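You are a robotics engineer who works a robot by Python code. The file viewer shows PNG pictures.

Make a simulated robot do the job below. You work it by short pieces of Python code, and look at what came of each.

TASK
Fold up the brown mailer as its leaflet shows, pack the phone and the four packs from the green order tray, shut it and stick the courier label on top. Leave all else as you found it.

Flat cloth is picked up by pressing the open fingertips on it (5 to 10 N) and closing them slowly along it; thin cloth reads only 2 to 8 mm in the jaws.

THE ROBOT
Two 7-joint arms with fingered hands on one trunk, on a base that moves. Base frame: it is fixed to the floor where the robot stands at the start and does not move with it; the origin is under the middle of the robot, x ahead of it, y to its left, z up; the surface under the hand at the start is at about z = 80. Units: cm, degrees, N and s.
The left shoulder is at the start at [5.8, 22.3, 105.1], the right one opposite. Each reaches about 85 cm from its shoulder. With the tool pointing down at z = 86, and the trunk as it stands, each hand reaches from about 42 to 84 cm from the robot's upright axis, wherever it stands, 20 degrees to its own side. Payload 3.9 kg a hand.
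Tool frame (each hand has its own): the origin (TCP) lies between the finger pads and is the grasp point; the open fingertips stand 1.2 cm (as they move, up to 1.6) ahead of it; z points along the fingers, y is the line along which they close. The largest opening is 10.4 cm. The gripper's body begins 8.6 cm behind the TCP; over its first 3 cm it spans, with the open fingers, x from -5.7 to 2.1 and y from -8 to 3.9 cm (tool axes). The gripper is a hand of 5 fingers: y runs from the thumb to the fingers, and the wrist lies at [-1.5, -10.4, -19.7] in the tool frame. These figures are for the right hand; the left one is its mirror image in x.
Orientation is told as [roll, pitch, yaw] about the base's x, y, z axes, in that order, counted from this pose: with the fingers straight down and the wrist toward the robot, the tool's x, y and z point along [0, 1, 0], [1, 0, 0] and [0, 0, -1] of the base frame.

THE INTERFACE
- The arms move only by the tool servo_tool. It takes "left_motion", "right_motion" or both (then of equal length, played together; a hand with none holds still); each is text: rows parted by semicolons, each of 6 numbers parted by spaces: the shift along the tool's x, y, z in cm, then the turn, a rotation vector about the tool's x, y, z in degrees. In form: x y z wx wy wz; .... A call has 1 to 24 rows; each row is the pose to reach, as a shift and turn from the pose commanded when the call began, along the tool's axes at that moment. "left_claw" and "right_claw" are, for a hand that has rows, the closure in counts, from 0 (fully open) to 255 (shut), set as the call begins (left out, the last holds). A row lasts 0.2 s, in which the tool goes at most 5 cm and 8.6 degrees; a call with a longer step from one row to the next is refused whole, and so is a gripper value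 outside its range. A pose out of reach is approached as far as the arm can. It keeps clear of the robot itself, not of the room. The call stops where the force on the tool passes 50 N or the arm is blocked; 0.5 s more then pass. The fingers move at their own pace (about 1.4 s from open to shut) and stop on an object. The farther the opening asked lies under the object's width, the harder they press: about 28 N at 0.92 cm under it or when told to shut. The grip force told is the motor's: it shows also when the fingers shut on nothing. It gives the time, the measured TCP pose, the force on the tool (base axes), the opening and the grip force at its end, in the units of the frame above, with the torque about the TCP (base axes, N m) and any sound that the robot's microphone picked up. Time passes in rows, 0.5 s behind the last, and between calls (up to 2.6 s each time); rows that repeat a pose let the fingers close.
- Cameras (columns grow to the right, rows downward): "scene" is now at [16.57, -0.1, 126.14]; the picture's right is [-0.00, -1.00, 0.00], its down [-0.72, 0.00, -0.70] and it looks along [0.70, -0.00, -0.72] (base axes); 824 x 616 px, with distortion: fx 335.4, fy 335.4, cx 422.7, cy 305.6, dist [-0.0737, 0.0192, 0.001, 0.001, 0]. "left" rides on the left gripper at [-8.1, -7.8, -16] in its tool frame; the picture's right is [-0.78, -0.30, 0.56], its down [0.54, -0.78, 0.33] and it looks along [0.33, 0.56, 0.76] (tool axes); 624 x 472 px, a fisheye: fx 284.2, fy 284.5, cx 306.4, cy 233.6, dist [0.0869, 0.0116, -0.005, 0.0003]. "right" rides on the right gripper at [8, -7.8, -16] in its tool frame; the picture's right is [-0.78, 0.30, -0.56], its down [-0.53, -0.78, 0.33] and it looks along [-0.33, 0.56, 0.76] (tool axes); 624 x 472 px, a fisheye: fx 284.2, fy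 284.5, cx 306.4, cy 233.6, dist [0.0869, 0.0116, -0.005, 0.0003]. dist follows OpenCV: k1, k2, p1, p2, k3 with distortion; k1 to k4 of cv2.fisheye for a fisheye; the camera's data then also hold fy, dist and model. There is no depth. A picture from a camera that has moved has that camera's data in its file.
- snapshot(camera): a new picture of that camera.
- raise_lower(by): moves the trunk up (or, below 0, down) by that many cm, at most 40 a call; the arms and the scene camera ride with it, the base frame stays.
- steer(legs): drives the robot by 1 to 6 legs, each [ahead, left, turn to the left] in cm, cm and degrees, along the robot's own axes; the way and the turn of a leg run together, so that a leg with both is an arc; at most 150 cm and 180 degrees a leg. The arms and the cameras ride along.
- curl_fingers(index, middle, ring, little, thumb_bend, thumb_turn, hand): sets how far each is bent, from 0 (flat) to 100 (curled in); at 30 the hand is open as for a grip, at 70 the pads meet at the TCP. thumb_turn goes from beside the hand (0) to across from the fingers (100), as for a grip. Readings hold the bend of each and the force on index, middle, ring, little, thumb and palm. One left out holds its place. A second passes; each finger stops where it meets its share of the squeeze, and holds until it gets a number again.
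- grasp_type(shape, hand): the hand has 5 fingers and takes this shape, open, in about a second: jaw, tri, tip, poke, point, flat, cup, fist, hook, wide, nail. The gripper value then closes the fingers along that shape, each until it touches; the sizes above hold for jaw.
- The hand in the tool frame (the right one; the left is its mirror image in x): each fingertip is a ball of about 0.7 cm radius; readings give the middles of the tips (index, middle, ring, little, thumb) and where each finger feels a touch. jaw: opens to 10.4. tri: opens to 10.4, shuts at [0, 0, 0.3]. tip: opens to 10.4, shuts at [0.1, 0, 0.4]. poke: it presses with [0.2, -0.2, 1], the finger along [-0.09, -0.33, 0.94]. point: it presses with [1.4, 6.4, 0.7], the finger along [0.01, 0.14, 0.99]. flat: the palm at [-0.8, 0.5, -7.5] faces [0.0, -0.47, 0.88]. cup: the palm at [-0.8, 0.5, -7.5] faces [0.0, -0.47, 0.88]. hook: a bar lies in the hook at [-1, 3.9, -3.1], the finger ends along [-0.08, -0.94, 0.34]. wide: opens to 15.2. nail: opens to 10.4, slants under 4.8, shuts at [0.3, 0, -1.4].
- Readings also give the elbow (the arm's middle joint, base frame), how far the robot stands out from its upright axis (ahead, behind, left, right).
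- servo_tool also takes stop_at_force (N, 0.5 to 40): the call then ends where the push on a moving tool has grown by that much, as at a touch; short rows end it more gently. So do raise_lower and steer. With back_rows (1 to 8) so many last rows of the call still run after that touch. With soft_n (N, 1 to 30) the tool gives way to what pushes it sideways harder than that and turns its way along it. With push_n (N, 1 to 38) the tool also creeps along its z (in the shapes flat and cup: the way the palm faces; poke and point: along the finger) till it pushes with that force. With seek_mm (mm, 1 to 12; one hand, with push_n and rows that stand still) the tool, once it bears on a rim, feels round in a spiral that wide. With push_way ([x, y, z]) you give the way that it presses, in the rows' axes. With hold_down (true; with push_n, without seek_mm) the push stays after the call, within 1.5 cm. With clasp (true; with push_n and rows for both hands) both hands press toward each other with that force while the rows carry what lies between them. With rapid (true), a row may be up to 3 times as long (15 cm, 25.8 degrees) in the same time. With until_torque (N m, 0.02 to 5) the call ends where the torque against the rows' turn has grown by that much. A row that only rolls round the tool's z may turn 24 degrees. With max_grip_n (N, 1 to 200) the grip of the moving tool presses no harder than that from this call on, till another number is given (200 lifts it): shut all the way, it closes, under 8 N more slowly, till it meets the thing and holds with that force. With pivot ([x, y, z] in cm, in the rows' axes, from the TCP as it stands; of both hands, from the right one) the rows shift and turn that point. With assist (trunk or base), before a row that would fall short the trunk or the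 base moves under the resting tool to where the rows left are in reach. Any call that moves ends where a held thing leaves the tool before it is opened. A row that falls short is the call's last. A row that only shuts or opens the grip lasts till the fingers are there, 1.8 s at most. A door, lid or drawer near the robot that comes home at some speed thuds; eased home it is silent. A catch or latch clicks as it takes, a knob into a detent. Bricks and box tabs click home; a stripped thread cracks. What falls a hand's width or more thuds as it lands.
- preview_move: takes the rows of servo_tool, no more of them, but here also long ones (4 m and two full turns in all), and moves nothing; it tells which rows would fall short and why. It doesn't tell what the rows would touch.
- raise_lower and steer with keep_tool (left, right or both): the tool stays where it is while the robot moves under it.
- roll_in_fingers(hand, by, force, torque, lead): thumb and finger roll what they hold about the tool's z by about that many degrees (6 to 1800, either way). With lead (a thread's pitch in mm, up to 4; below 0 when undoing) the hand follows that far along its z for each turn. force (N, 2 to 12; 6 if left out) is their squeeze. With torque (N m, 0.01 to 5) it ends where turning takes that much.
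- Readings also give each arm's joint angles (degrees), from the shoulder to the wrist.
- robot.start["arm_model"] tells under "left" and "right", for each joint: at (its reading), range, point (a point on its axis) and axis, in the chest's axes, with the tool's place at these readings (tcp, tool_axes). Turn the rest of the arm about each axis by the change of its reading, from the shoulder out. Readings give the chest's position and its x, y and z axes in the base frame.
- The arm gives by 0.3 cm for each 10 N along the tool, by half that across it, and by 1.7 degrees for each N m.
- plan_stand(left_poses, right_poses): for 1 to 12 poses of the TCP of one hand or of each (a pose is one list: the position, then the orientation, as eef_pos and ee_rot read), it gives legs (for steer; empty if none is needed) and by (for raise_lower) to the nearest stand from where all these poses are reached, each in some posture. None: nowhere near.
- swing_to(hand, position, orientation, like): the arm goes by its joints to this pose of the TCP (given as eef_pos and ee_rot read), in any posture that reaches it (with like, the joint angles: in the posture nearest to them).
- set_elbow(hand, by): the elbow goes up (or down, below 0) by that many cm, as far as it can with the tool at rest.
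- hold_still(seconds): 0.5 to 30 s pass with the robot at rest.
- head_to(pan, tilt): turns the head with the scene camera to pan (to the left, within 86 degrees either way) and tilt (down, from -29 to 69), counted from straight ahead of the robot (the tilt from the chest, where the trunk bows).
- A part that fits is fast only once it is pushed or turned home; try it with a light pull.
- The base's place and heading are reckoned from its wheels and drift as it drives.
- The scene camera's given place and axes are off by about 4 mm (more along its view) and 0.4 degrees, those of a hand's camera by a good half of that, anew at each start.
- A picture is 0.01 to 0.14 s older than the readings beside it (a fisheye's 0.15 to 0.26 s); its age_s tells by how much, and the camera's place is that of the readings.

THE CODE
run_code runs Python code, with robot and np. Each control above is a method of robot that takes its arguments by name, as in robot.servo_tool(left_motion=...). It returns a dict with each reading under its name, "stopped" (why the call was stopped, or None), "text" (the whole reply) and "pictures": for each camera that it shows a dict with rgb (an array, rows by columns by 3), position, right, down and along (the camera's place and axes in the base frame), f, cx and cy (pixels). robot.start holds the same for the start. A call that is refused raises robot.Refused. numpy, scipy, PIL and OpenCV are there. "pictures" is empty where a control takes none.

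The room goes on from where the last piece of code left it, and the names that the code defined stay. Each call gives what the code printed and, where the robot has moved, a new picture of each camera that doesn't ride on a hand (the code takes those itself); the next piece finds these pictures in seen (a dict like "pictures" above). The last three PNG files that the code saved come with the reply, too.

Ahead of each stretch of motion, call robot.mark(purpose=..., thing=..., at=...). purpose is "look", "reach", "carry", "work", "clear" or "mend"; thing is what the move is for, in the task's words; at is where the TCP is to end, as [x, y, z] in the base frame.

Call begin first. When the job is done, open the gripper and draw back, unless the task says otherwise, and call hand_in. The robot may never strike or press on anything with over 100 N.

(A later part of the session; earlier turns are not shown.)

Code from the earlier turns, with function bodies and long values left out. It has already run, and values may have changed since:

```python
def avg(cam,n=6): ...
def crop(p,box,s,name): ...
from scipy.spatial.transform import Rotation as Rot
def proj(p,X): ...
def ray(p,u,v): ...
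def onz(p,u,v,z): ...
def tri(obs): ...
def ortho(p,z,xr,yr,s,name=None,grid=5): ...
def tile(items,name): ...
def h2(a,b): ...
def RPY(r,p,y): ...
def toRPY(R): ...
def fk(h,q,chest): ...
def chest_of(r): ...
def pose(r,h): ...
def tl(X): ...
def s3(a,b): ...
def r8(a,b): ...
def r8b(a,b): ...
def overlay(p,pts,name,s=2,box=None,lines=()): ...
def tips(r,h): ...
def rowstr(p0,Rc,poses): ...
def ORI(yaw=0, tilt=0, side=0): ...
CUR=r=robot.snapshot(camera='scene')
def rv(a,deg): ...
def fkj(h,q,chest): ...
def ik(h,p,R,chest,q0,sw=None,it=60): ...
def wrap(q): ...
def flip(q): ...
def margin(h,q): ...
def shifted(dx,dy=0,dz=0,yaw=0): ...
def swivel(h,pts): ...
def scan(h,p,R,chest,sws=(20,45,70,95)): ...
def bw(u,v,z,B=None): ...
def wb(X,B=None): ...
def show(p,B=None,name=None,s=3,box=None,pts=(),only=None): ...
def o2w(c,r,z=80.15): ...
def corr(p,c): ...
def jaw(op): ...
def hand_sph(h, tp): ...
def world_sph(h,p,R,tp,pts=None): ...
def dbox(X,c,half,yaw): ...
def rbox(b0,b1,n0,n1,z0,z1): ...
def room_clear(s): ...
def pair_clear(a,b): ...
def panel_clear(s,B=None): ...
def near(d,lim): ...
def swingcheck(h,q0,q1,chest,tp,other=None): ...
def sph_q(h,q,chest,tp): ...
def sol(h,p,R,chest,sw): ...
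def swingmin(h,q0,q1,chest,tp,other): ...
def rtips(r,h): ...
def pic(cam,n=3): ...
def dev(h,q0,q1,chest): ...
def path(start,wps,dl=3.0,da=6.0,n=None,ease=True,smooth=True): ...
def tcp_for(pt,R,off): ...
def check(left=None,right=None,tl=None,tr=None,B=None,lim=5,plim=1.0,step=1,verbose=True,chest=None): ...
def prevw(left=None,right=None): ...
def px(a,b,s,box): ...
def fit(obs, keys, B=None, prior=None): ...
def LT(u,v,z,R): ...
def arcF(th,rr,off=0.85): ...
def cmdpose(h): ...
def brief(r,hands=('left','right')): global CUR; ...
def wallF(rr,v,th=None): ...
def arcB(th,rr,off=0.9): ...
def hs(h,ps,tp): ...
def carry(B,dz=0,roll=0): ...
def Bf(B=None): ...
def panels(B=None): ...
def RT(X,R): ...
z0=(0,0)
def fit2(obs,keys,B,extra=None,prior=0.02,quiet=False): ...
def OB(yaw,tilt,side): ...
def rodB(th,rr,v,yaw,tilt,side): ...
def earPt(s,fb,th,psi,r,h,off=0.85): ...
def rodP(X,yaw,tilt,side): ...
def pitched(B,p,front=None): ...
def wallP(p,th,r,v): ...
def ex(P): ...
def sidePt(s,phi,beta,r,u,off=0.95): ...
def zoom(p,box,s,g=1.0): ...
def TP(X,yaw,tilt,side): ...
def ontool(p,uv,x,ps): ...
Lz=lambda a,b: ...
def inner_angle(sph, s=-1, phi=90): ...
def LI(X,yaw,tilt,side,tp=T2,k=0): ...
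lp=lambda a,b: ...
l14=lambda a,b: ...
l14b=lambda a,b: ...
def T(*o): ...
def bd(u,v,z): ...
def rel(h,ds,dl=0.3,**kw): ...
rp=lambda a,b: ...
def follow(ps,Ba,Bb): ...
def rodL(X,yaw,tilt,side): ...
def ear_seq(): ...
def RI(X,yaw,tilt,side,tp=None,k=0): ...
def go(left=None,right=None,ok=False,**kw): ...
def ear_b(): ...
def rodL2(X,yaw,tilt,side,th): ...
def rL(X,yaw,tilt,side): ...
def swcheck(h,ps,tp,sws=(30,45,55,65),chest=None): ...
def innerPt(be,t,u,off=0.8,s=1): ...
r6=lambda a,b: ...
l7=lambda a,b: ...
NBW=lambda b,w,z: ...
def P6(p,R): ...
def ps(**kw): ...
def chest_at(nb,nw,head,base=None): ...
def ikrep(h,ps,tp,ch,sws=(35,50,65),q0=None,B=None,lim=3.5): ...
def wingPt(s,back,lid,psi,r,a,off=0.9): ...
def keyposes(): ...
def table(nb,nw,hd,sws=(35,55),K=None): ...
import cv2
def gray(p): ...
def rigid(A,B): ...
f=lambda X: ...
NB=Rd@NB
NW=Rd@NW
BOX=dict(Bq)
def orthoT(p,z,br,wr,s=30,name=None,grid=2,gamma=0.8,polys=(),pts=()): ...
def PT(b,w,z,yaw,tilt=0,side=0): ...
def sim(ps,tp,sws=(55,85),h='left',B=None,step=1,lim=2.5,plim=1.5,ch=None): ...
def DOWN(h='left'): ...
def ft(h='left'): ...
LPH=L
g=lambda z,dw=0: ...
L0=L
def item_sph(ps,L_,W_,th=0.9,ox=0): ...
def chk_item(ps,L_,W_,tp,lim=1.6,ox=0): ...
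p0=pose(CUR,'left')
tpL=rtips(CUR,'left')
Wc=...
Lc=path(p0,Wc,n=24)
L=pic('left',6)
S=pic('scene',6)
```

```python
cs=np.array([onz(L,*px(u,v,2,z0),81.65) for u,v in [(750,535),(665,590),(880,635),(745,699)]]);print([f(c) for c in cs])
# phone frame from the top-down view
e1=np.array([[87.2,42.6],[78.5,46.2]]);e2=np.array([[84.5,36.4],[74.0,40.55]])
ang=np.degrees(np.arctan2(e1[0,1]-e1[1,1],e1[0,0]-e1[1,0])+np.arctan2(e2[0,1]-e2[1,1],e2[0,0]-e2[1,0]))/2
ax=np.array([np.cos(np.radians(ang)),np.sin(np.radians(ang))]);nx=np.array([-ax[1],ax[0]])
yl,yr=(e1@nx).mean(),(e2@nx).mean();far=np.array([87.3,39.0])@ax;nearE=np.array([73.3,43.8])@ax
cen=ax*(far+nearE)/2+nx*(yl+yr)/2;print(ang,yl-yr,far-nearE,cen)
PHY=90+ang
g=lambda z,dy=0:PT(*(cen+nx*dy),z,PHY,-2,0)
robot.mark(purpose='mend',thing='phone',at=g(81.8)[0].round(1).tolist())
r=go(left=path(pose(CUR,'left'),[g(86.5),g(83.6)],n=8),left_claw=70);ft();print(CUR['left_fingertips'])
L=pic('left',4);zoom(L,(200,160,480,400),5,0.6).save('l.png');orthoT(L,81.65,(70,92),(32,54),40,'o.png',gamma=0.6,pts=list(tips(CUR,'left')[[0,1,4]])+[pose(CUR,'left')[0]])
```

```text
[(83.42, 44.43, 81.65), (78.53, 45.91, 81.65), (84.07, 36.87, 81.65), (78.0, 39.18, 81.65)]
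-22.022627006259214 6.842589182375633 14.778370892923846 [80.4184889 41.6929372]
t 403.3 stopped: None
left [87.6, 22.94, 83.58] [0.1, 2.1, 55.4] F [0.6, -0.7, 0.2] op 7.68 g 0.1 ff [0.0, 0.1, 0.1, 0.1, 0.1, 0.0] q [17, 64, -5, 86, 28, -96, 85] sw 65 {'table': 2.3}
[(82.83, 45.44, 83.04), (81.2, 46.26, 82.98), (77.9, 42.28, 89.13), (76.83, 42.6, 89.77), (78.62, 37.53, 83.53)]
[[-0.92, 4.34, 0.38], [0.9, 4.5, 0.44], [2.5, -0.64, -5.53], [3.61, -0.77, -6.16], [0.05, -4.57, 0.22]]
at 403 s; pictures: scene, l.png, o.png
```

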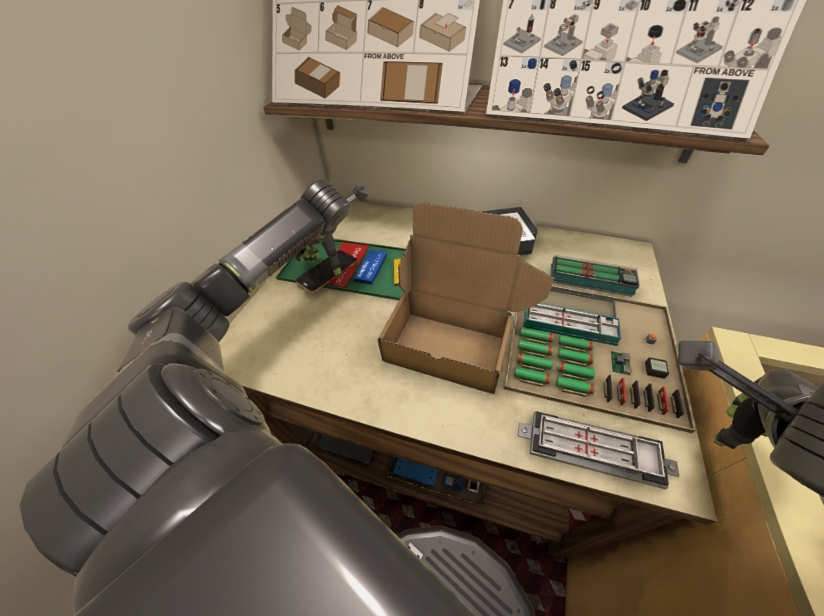

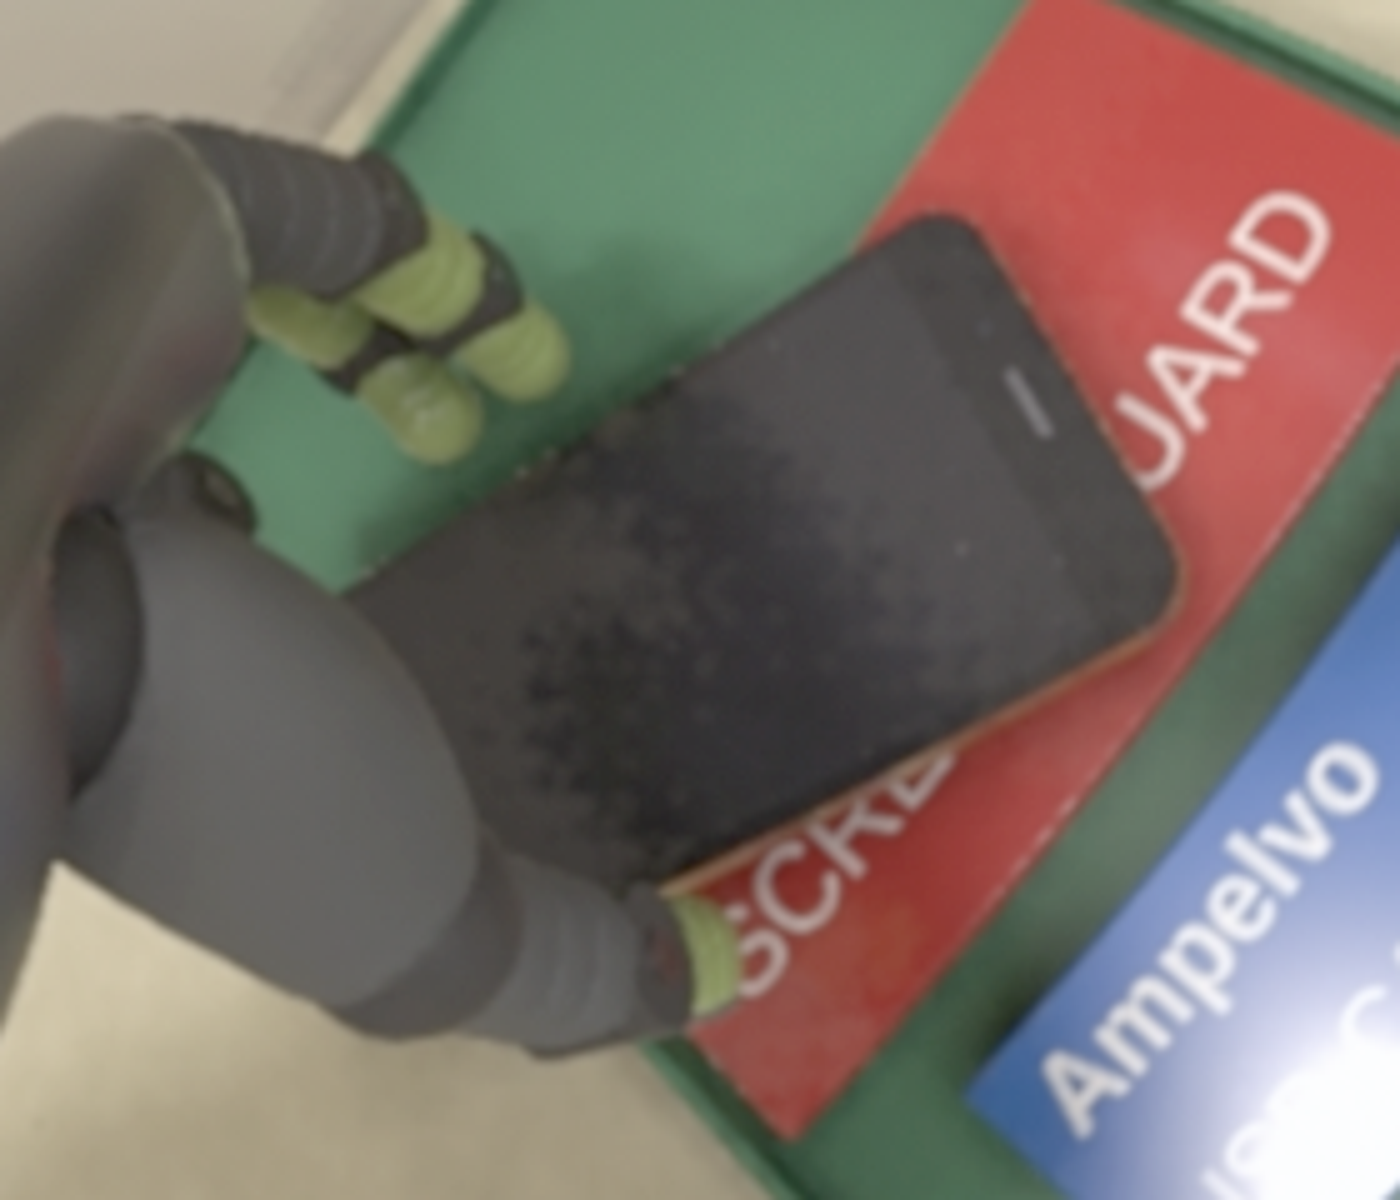

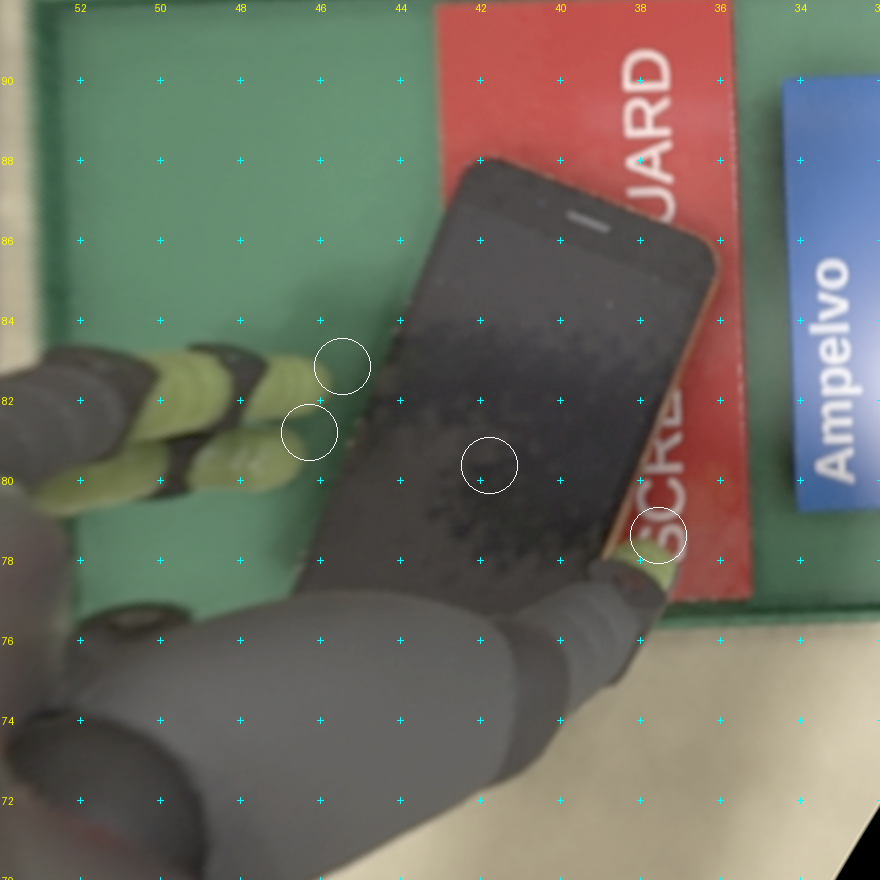

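```python
def patch(p,b,w,z,hb=1.5,hw=1.5,s=15):
    W,Bb=np.meshgrid(np.arange(w-hw,w+hw,1/s),np.arange(b-hb,b+hb,1/s));X=Bb.ravel()[:,None]*NB+W.ravel()[:,None]*NW+[0,0,z]
    uv=proj(p,X).astype(np.float32);im=cv2.remap(gray(p).astype(np.float32),uv[:,0].reshape(W.shape),uv[:,1].reshape(W.shape),cv2.INTER_CUBIC)
    return cv2.GaussianBlur(im,(0,0),1.2)-cv2.GaussianBlur(im,(0,0),8)
def heightmatch(p,q,b,w,zs,**k):
    sc=[]
    for z in zs:
        a,c=patch(p,b,w,z,**k),patch(q,b,w,z,**k);sc.append((a*c).sum()/np.sqrt((a*a).sum()*(c*c).sum()))
    i=int(np.argmax(sc));return round(zs[i],2),round(float(sc[i]),2)
LF=[v for v in [None]]
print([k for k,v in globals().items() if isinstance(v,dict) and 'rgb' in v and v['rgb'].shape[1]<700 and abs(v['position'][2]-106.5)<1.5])
print(L0['position'],LPH['position'],L['position'])
zs=np.arange(79.5,83,0.05)
for nm,b,w in [('red letters',89,38),('red corner far left',92.3,43.4)]:
    print(nm,heightmatch(L,L0,b,w,zs))
for nm,b,w in [('tray far rim',92.8,47),('tray corner',92.4,53.5)]:
    print(nm,heightmatch(LPH,L0,b,w,zs))
zoom(L0,(420,290,560,430),9,0.6).save('l.png');zoom(S,(325,255,395,300),20,0.6).save('s.png')
```

```text
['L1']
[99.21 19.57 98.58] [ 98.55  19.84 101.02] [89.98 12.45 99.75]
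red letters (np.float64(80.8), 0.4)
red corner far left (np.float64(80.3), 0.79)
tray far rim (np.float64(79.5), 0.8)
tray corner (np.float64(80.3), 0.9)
at 403 s; pictures: l.png, s.png
```

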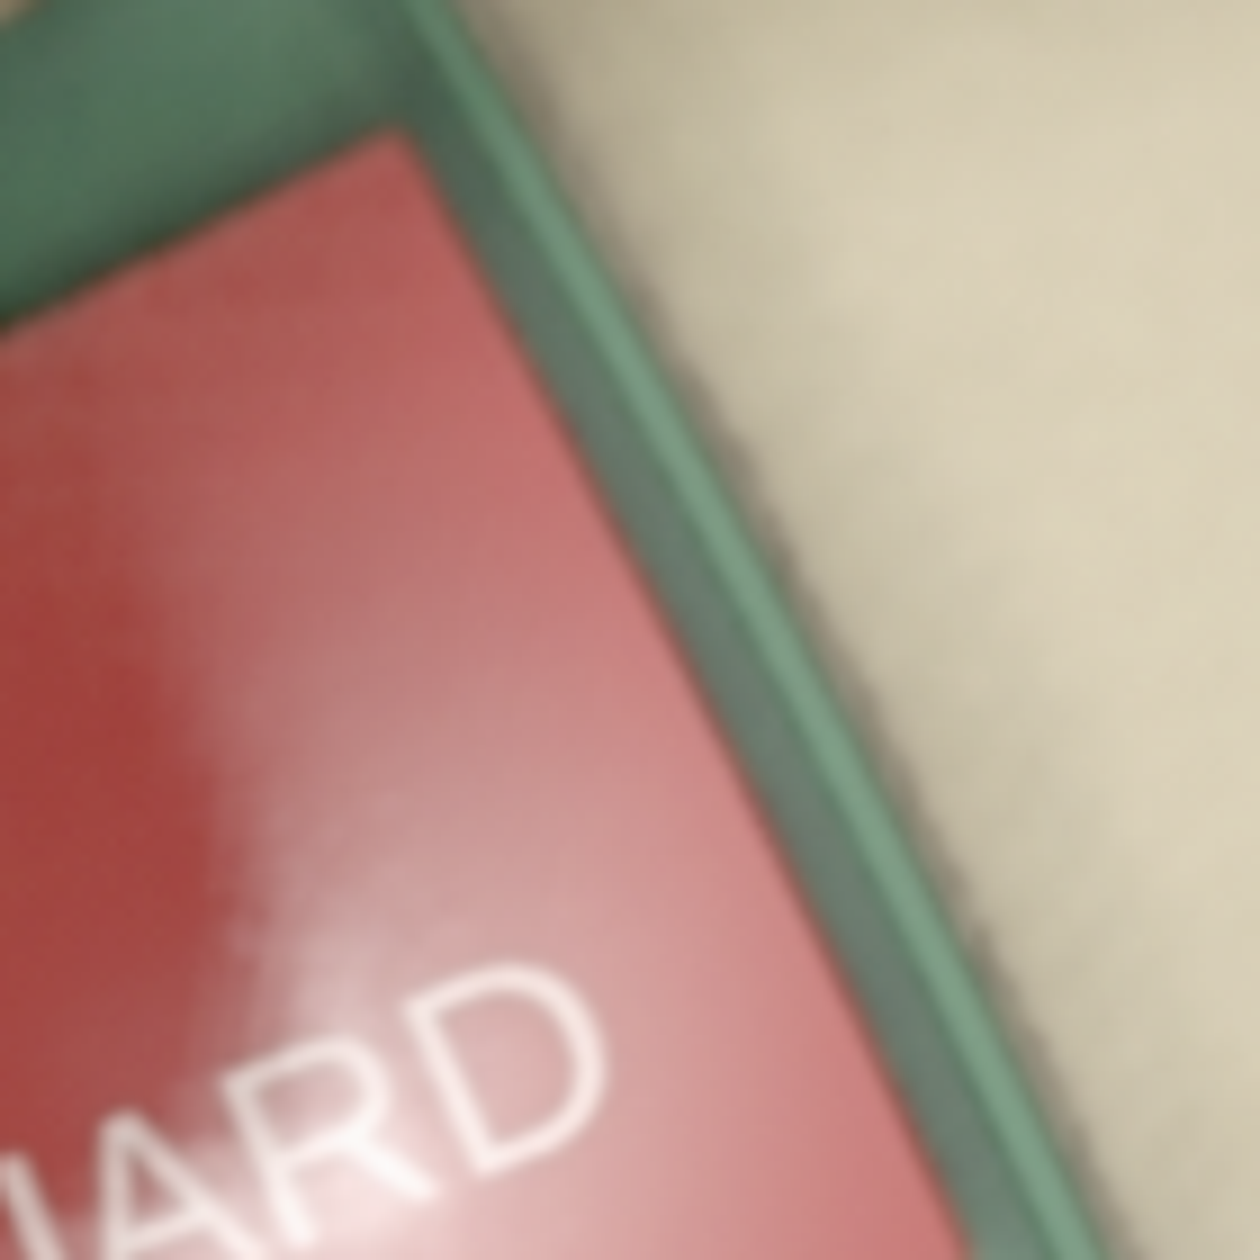

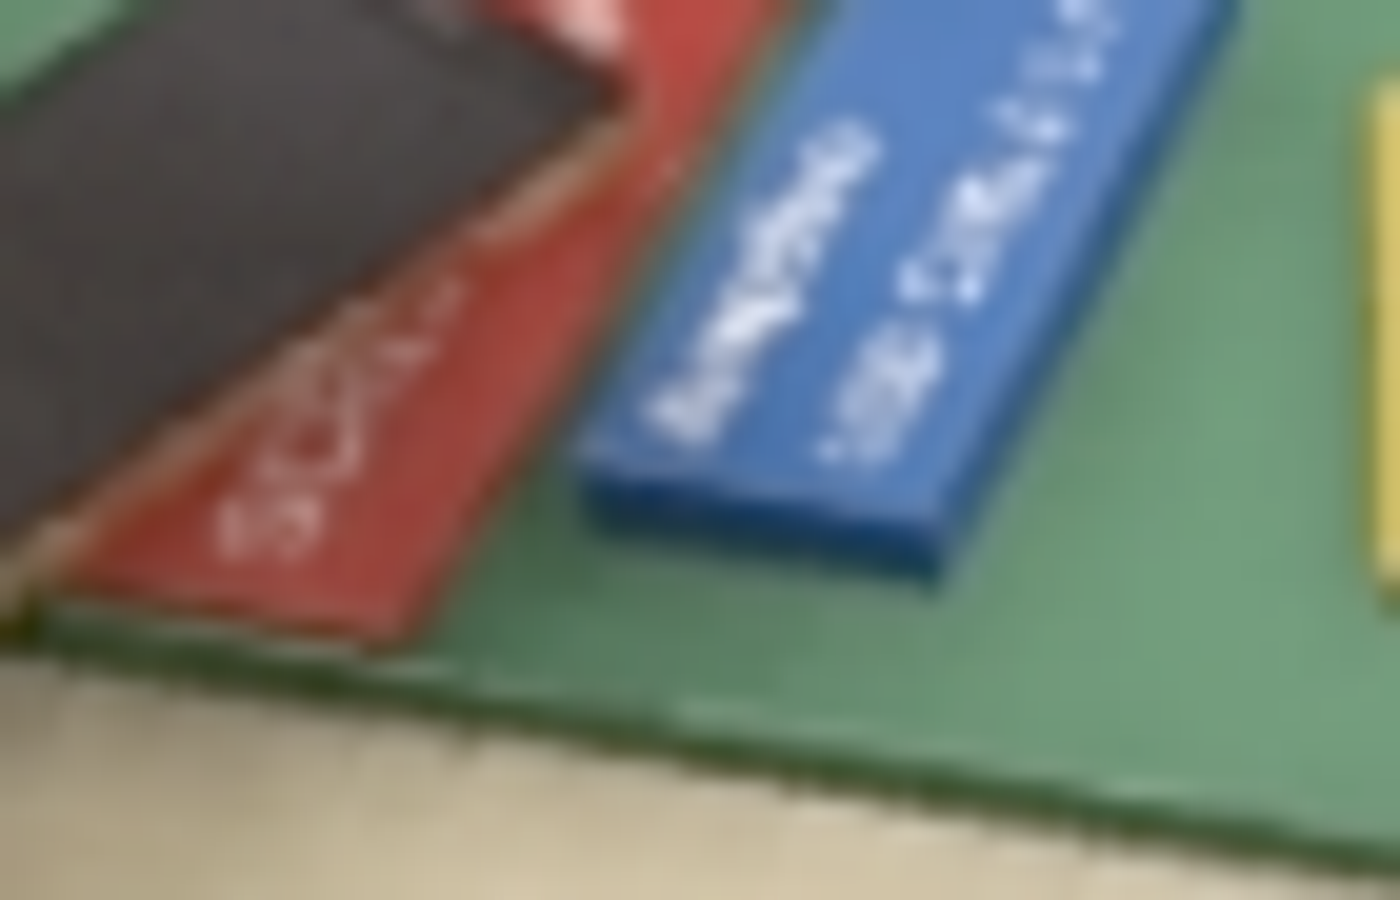

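```python
g=lambda z,dy=0:PT(*(cen+nx*dy-ax*0.1),z,PHY,-0.8,0)
r=go(left=path(pose(CUR,'left'),[g(82.3,0.1),g(81.2,0.1)],n=8,ease=False),stop_at_force=3.0);ft();print(CUR['left_fingertips'])
pp=pose(CUR,'left')
r=go(left=[pp]*3,keep=True,prev=False,push_n=4,push_way=DOWN());ft();print(CUR['left_fingertips'])
pp=pose(CUR,'left')
r=go(left=[pp]*6,keep=True,prev=False,left_claw=160,max_grip_n=16);ft();print(CUR['left_fingertips'])
L=pic('left',3);zoom(L,(200,160,480,400),5,0.6).save('l.png')
```

```text
t 405.5 stopped: stopped in row 8 (left hand): the force on the tool changed by as much as was asked; the commanded pose now lies on the row's line, as far along as the tool got
left [87.69, 23.02, 81.82] [-0.3, 0.9, 54.9] F [0.3, -1.0, 2.1] op 7.6 g 0.0 ff [0.1, 0.0, 0.0, 0.1, 1.4, 0.0] q [16, 62, -5, 85, 26, -93, 86] sw 66 {'table': 0.6}
  > left_touch: [-, -, -, -, [-0.29, -5.19, 1.12]]
[(82.94, 45.52, 81.38), (81.32, 46.36, 81.3), (77.89, 42.31, 87.35), (76.81, 42.62, 87.97), (78.67, 37.54, 81.57)]
[[-0.92, 4.34, 0.38], [0.9, 4.5, 0.44], [2.5, -0.64, -5.53], [3.61, -0.77, -6.16], [0.0, -4.67, 0.32]]
t 406.3 stopped: None
left [87.71, 23.03, 81.82] [-0.4, 0.9, 54.9] F [0.03, 0.05, 2.68] op 7.42 g 0.2 ff [0.0, 0.0, 0.0, 0.0, 4.6, 0.0] q [16, 62, -5, 85, 26, -93, 86] sw 66 {'table': 0.6}
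  > left_touch: [-, -, -, -, [-0.42, -5.11, 1.08]]
[(82.96, 45.54, 81.38), (81.33, 46.37, 81.3), (77.9, 42.33, 87.34), (76.82, 42.64, 87.97), (78.72, 37.6, 81.53)]
[[-0.92, 4.34, 0.38], [0.9, 4.5, 0.44], [2.5, -0.64, -5.53], [3.61, -0.77, -6.16], [-0.01, -4.61, 0.36]]
t 408.3 stopped: None
left [87.66, 23.02, 81.81] [-0.3, 1.1, 54.8] F [-0.65, -0.89, 4.71] op 6.35 g 15.8 ff [7.3, 6.6, 0.0, 0.0, 19.2, 0.0] q [16, 62, -5, 85, 26, -93, 86] sw 66 {'table': 0.7}
  > left_touch: [[-0.83, 3.34, 0.38], [0.89, 3.29, 0.37], -, -, [-0.06, -3.99, 0.54]]
[(82.68, 44.9, 81.35), (80.98, 45.59, 81.4), (77.9, 42.41, 88.3), (76.75, 42.82, 88.84), (78.86, 37.97, 81.65)]
[[-0.93, 3.69, 0.39], [0.9, 3.68, 0.33], [2.5, -0.57, -6.49], [3.71, -0.64, -7.04], [-0.05, -4.18, 0.24]]
at 408 s; pictures: scene, l.png
```

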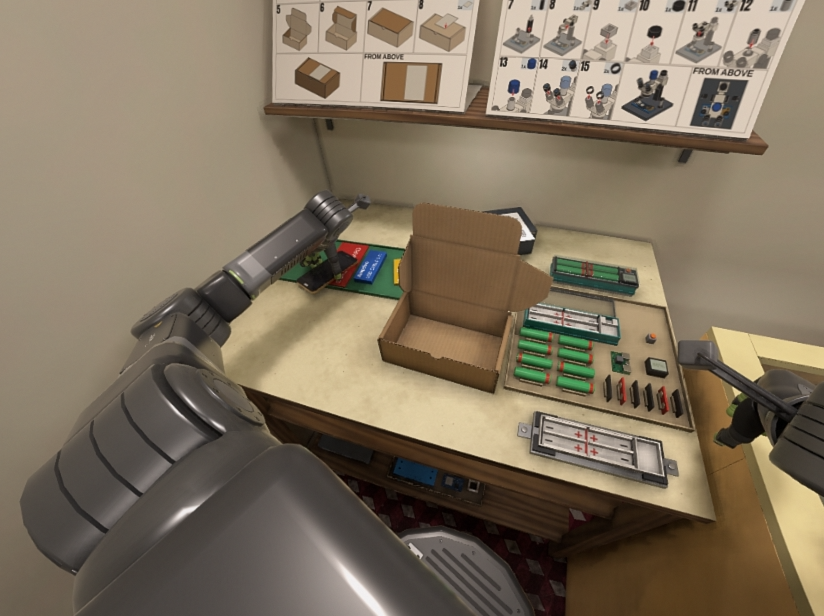

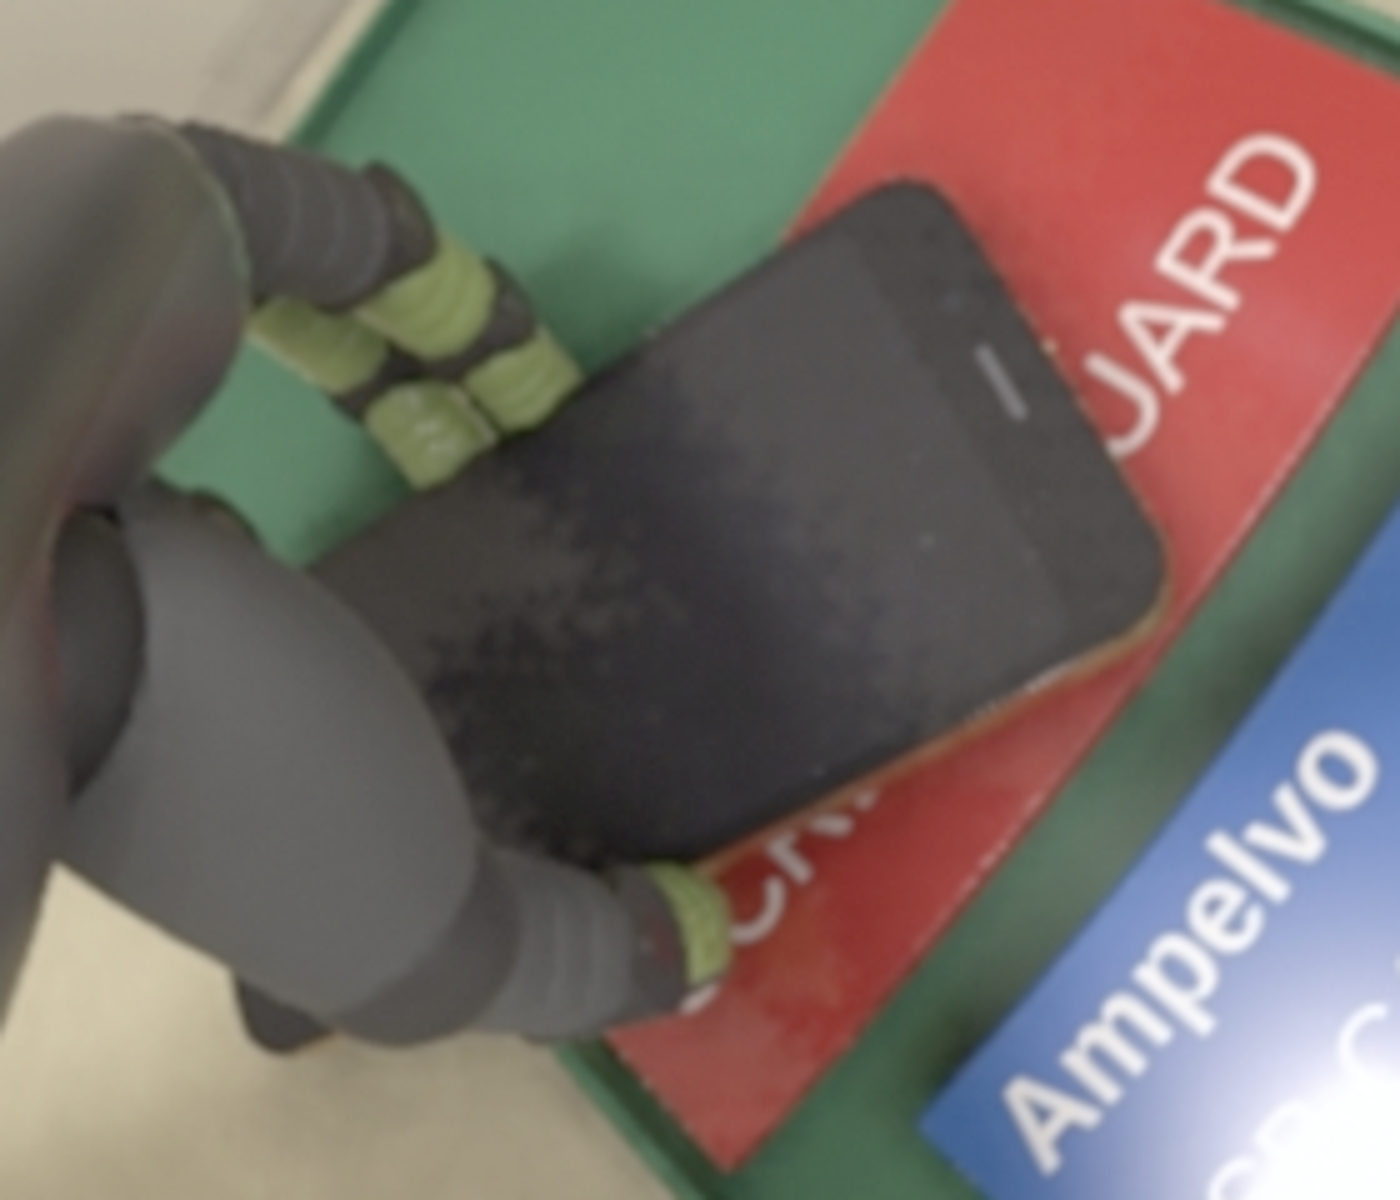

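```python
pp=pose(CUR,'left');GZ=pp[0][2]
r=go(left=[(pp[0]+[0,0,z],pp[1]) for z in (0.2,0.5,0.9,1.3,1.7,1.7,1.7)],keep=True,prev=False,ok=True);ft();print(CUR['left_fingertips'])
L=pic('left',3);S=pic('scene',3);zoom(L,(200,160,480,400),5,0.6).save('l.png');zoom(S,(260,200,420,320),9,0.6).save('s.png')
```

```text
t 410.0 stopped: None
left [87.75, 23.08, 83.2] [-0.1, 0.6, 54.9] F [0.29, 0.09, -1.7] op 6.34 g 15.7 ff [8.0, 7.2, 0.0, 0.0, 15.2, 0.1] q [17, 63, -5, 86, 27, -95, 85] sw 65 {'table': 2.1}
  > left_touch: [[-0.83, 3.25, 0.43], [0.92, 3.33, 0.41], -, -, [0.02, -3.69, 0.23]]
[(82.75, 44.99, 82.77), (81.05, 45.68, 82.83), (77.97, 42.42, 89.69), (76.83, 42.83, 90.3), (78.94, 38.04, 83.0)]
[[-0.93, 3.69, 0.39], [0.9, 3.68, 0.33], [2.5, -0.57, -6.49], [3.71, -0.63, -7.1], [-0.05, -4.18, 0.24]]
at 410 s; pictures: scene, l.png, s.png
```

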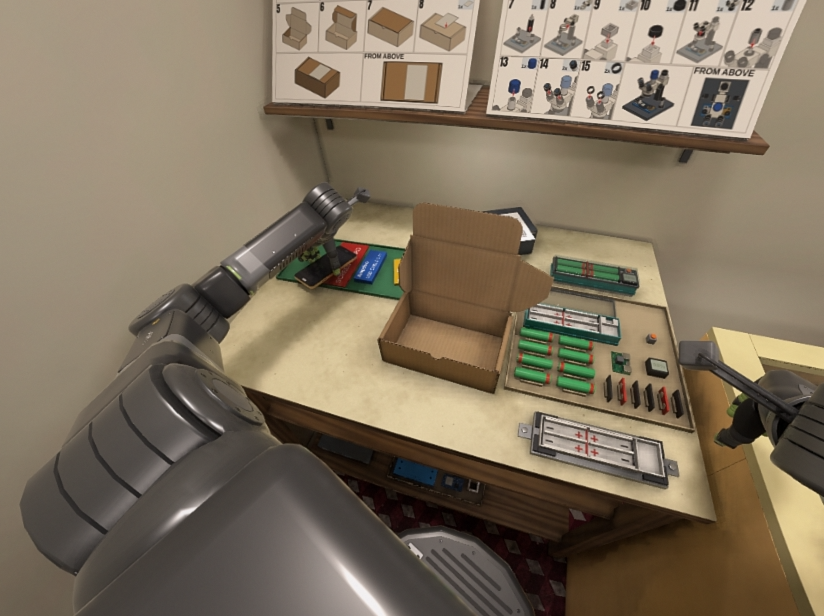

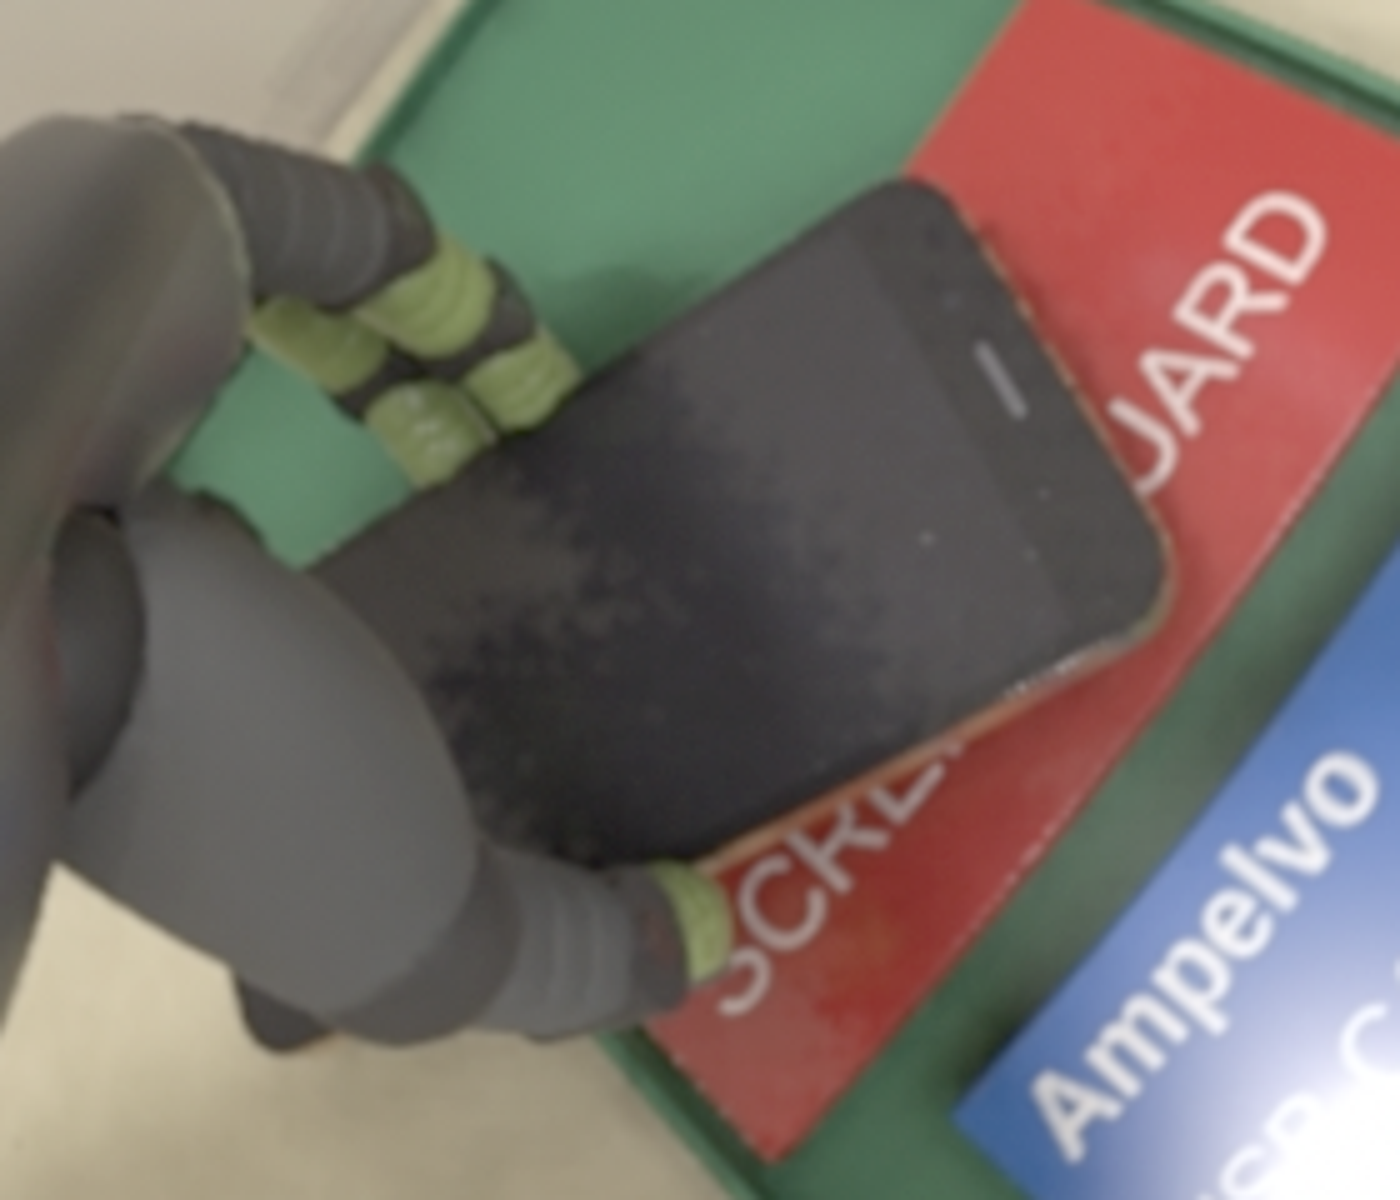

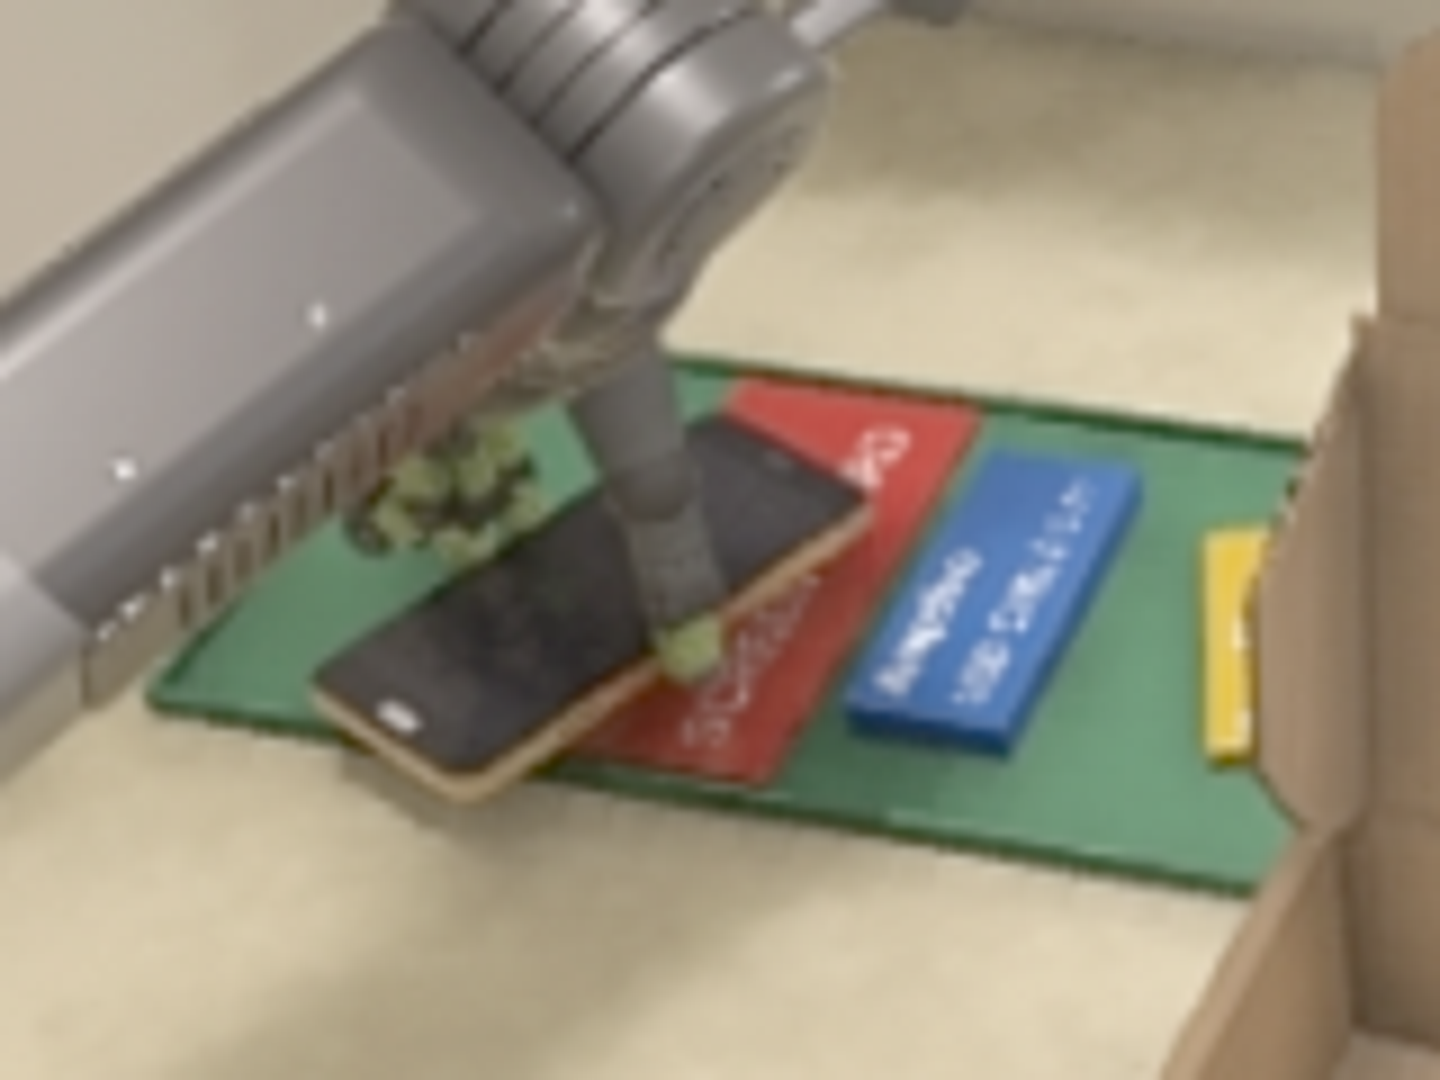

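```python
p0=pose(CUR,'left');tpL=rtips(CUR,'left');LG=L
Wc=[PT(78.5,40,84.8,58,0,0),PT(72.5,34,85.3,25,0,0),PT(69.3,30,86.5,2,0,0)]
Lc=path(p0,Wc,n=18);chk_item(Lc,14.7,7,tpL);sim(Lc,tpL,sws=(65,80),step=6,plim=0)
robot.mark(purpose='carry',thing='phone',at=bw(0,0,1.5).round(1).tolist())
r=go(left=Lc);print(CUR['left_fingertips'])
L=pic('left',3);zoom(L,(200,160,480,400),5,0.6).save('l.png')
pts0=np.array([[1000,381],[905,185],[280,1045],[1160,580],[927,540]],np.float32)/5+[200,160]
p1,st,er=cv2.calcOpticalFlowPyrLK(gray(LG),gray(L),pts0.astype(np.float32).reshape(-1,1,2),None,winSize=(11,11),maxLevel=0);print((p1.reshape(-1,2)-pts0).round(2).tolist())
```

```text
0 (80.0, 41.5, 83.7) d48  | 65: J6:20  | 80: J6:25   [20, 73, -18, 89, 37, -90, 93]
6 (76.0, 37.5, 85.1) d41  | 65: J6:24  | 80: J6:31   [-13, 73, 13, 107, 37, -84, 81]
12 (71.3, 32.5, 85.6) d35  | 65: J4:23  | 80: J4:23 {'wallL': 1.3}  [-39, 68, 37, 121, 40, -72, 60]
17 (69.3, 30.0, 86.5) d33  | 65: J4:19  | 80: J4:19 {'wallL': 0.9}  [-45, 66, 44, 125, 47, -66, 47]
t 414.6 stopped: None
left [74.24, 13.87, 86.68] [0.1, -0.2, -10.5] F [-0.1, -0.3, -2.5] op 6.38 g 16.3 ff [8.1, 7.7, 0.0, 0.0, 15.8, 0.1] q [-34, 59, 39, 126, 45, -73, 40] sw 70 {'wallL': 2.3}
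  > left_touch: [[-0.89, 3.33, 0.5], [0.92, 3.36, 0.41], -, -, [0.08, -3.71, 0.27]]
[[-0.93, 3.69, 0.39], [0.88, 3.76, 0.4], [2.5, -0.57, -6.49], [3.71, -0.63, -7.1], [0.03, -4.22, 0.33]]
[[-1.4, -0.7], [0.87, 0.55], [-0.72, -0.56], [-0.43, 0.9], [-0.31, 0.99]]
at 415 s; pictures: scene, l.png
```

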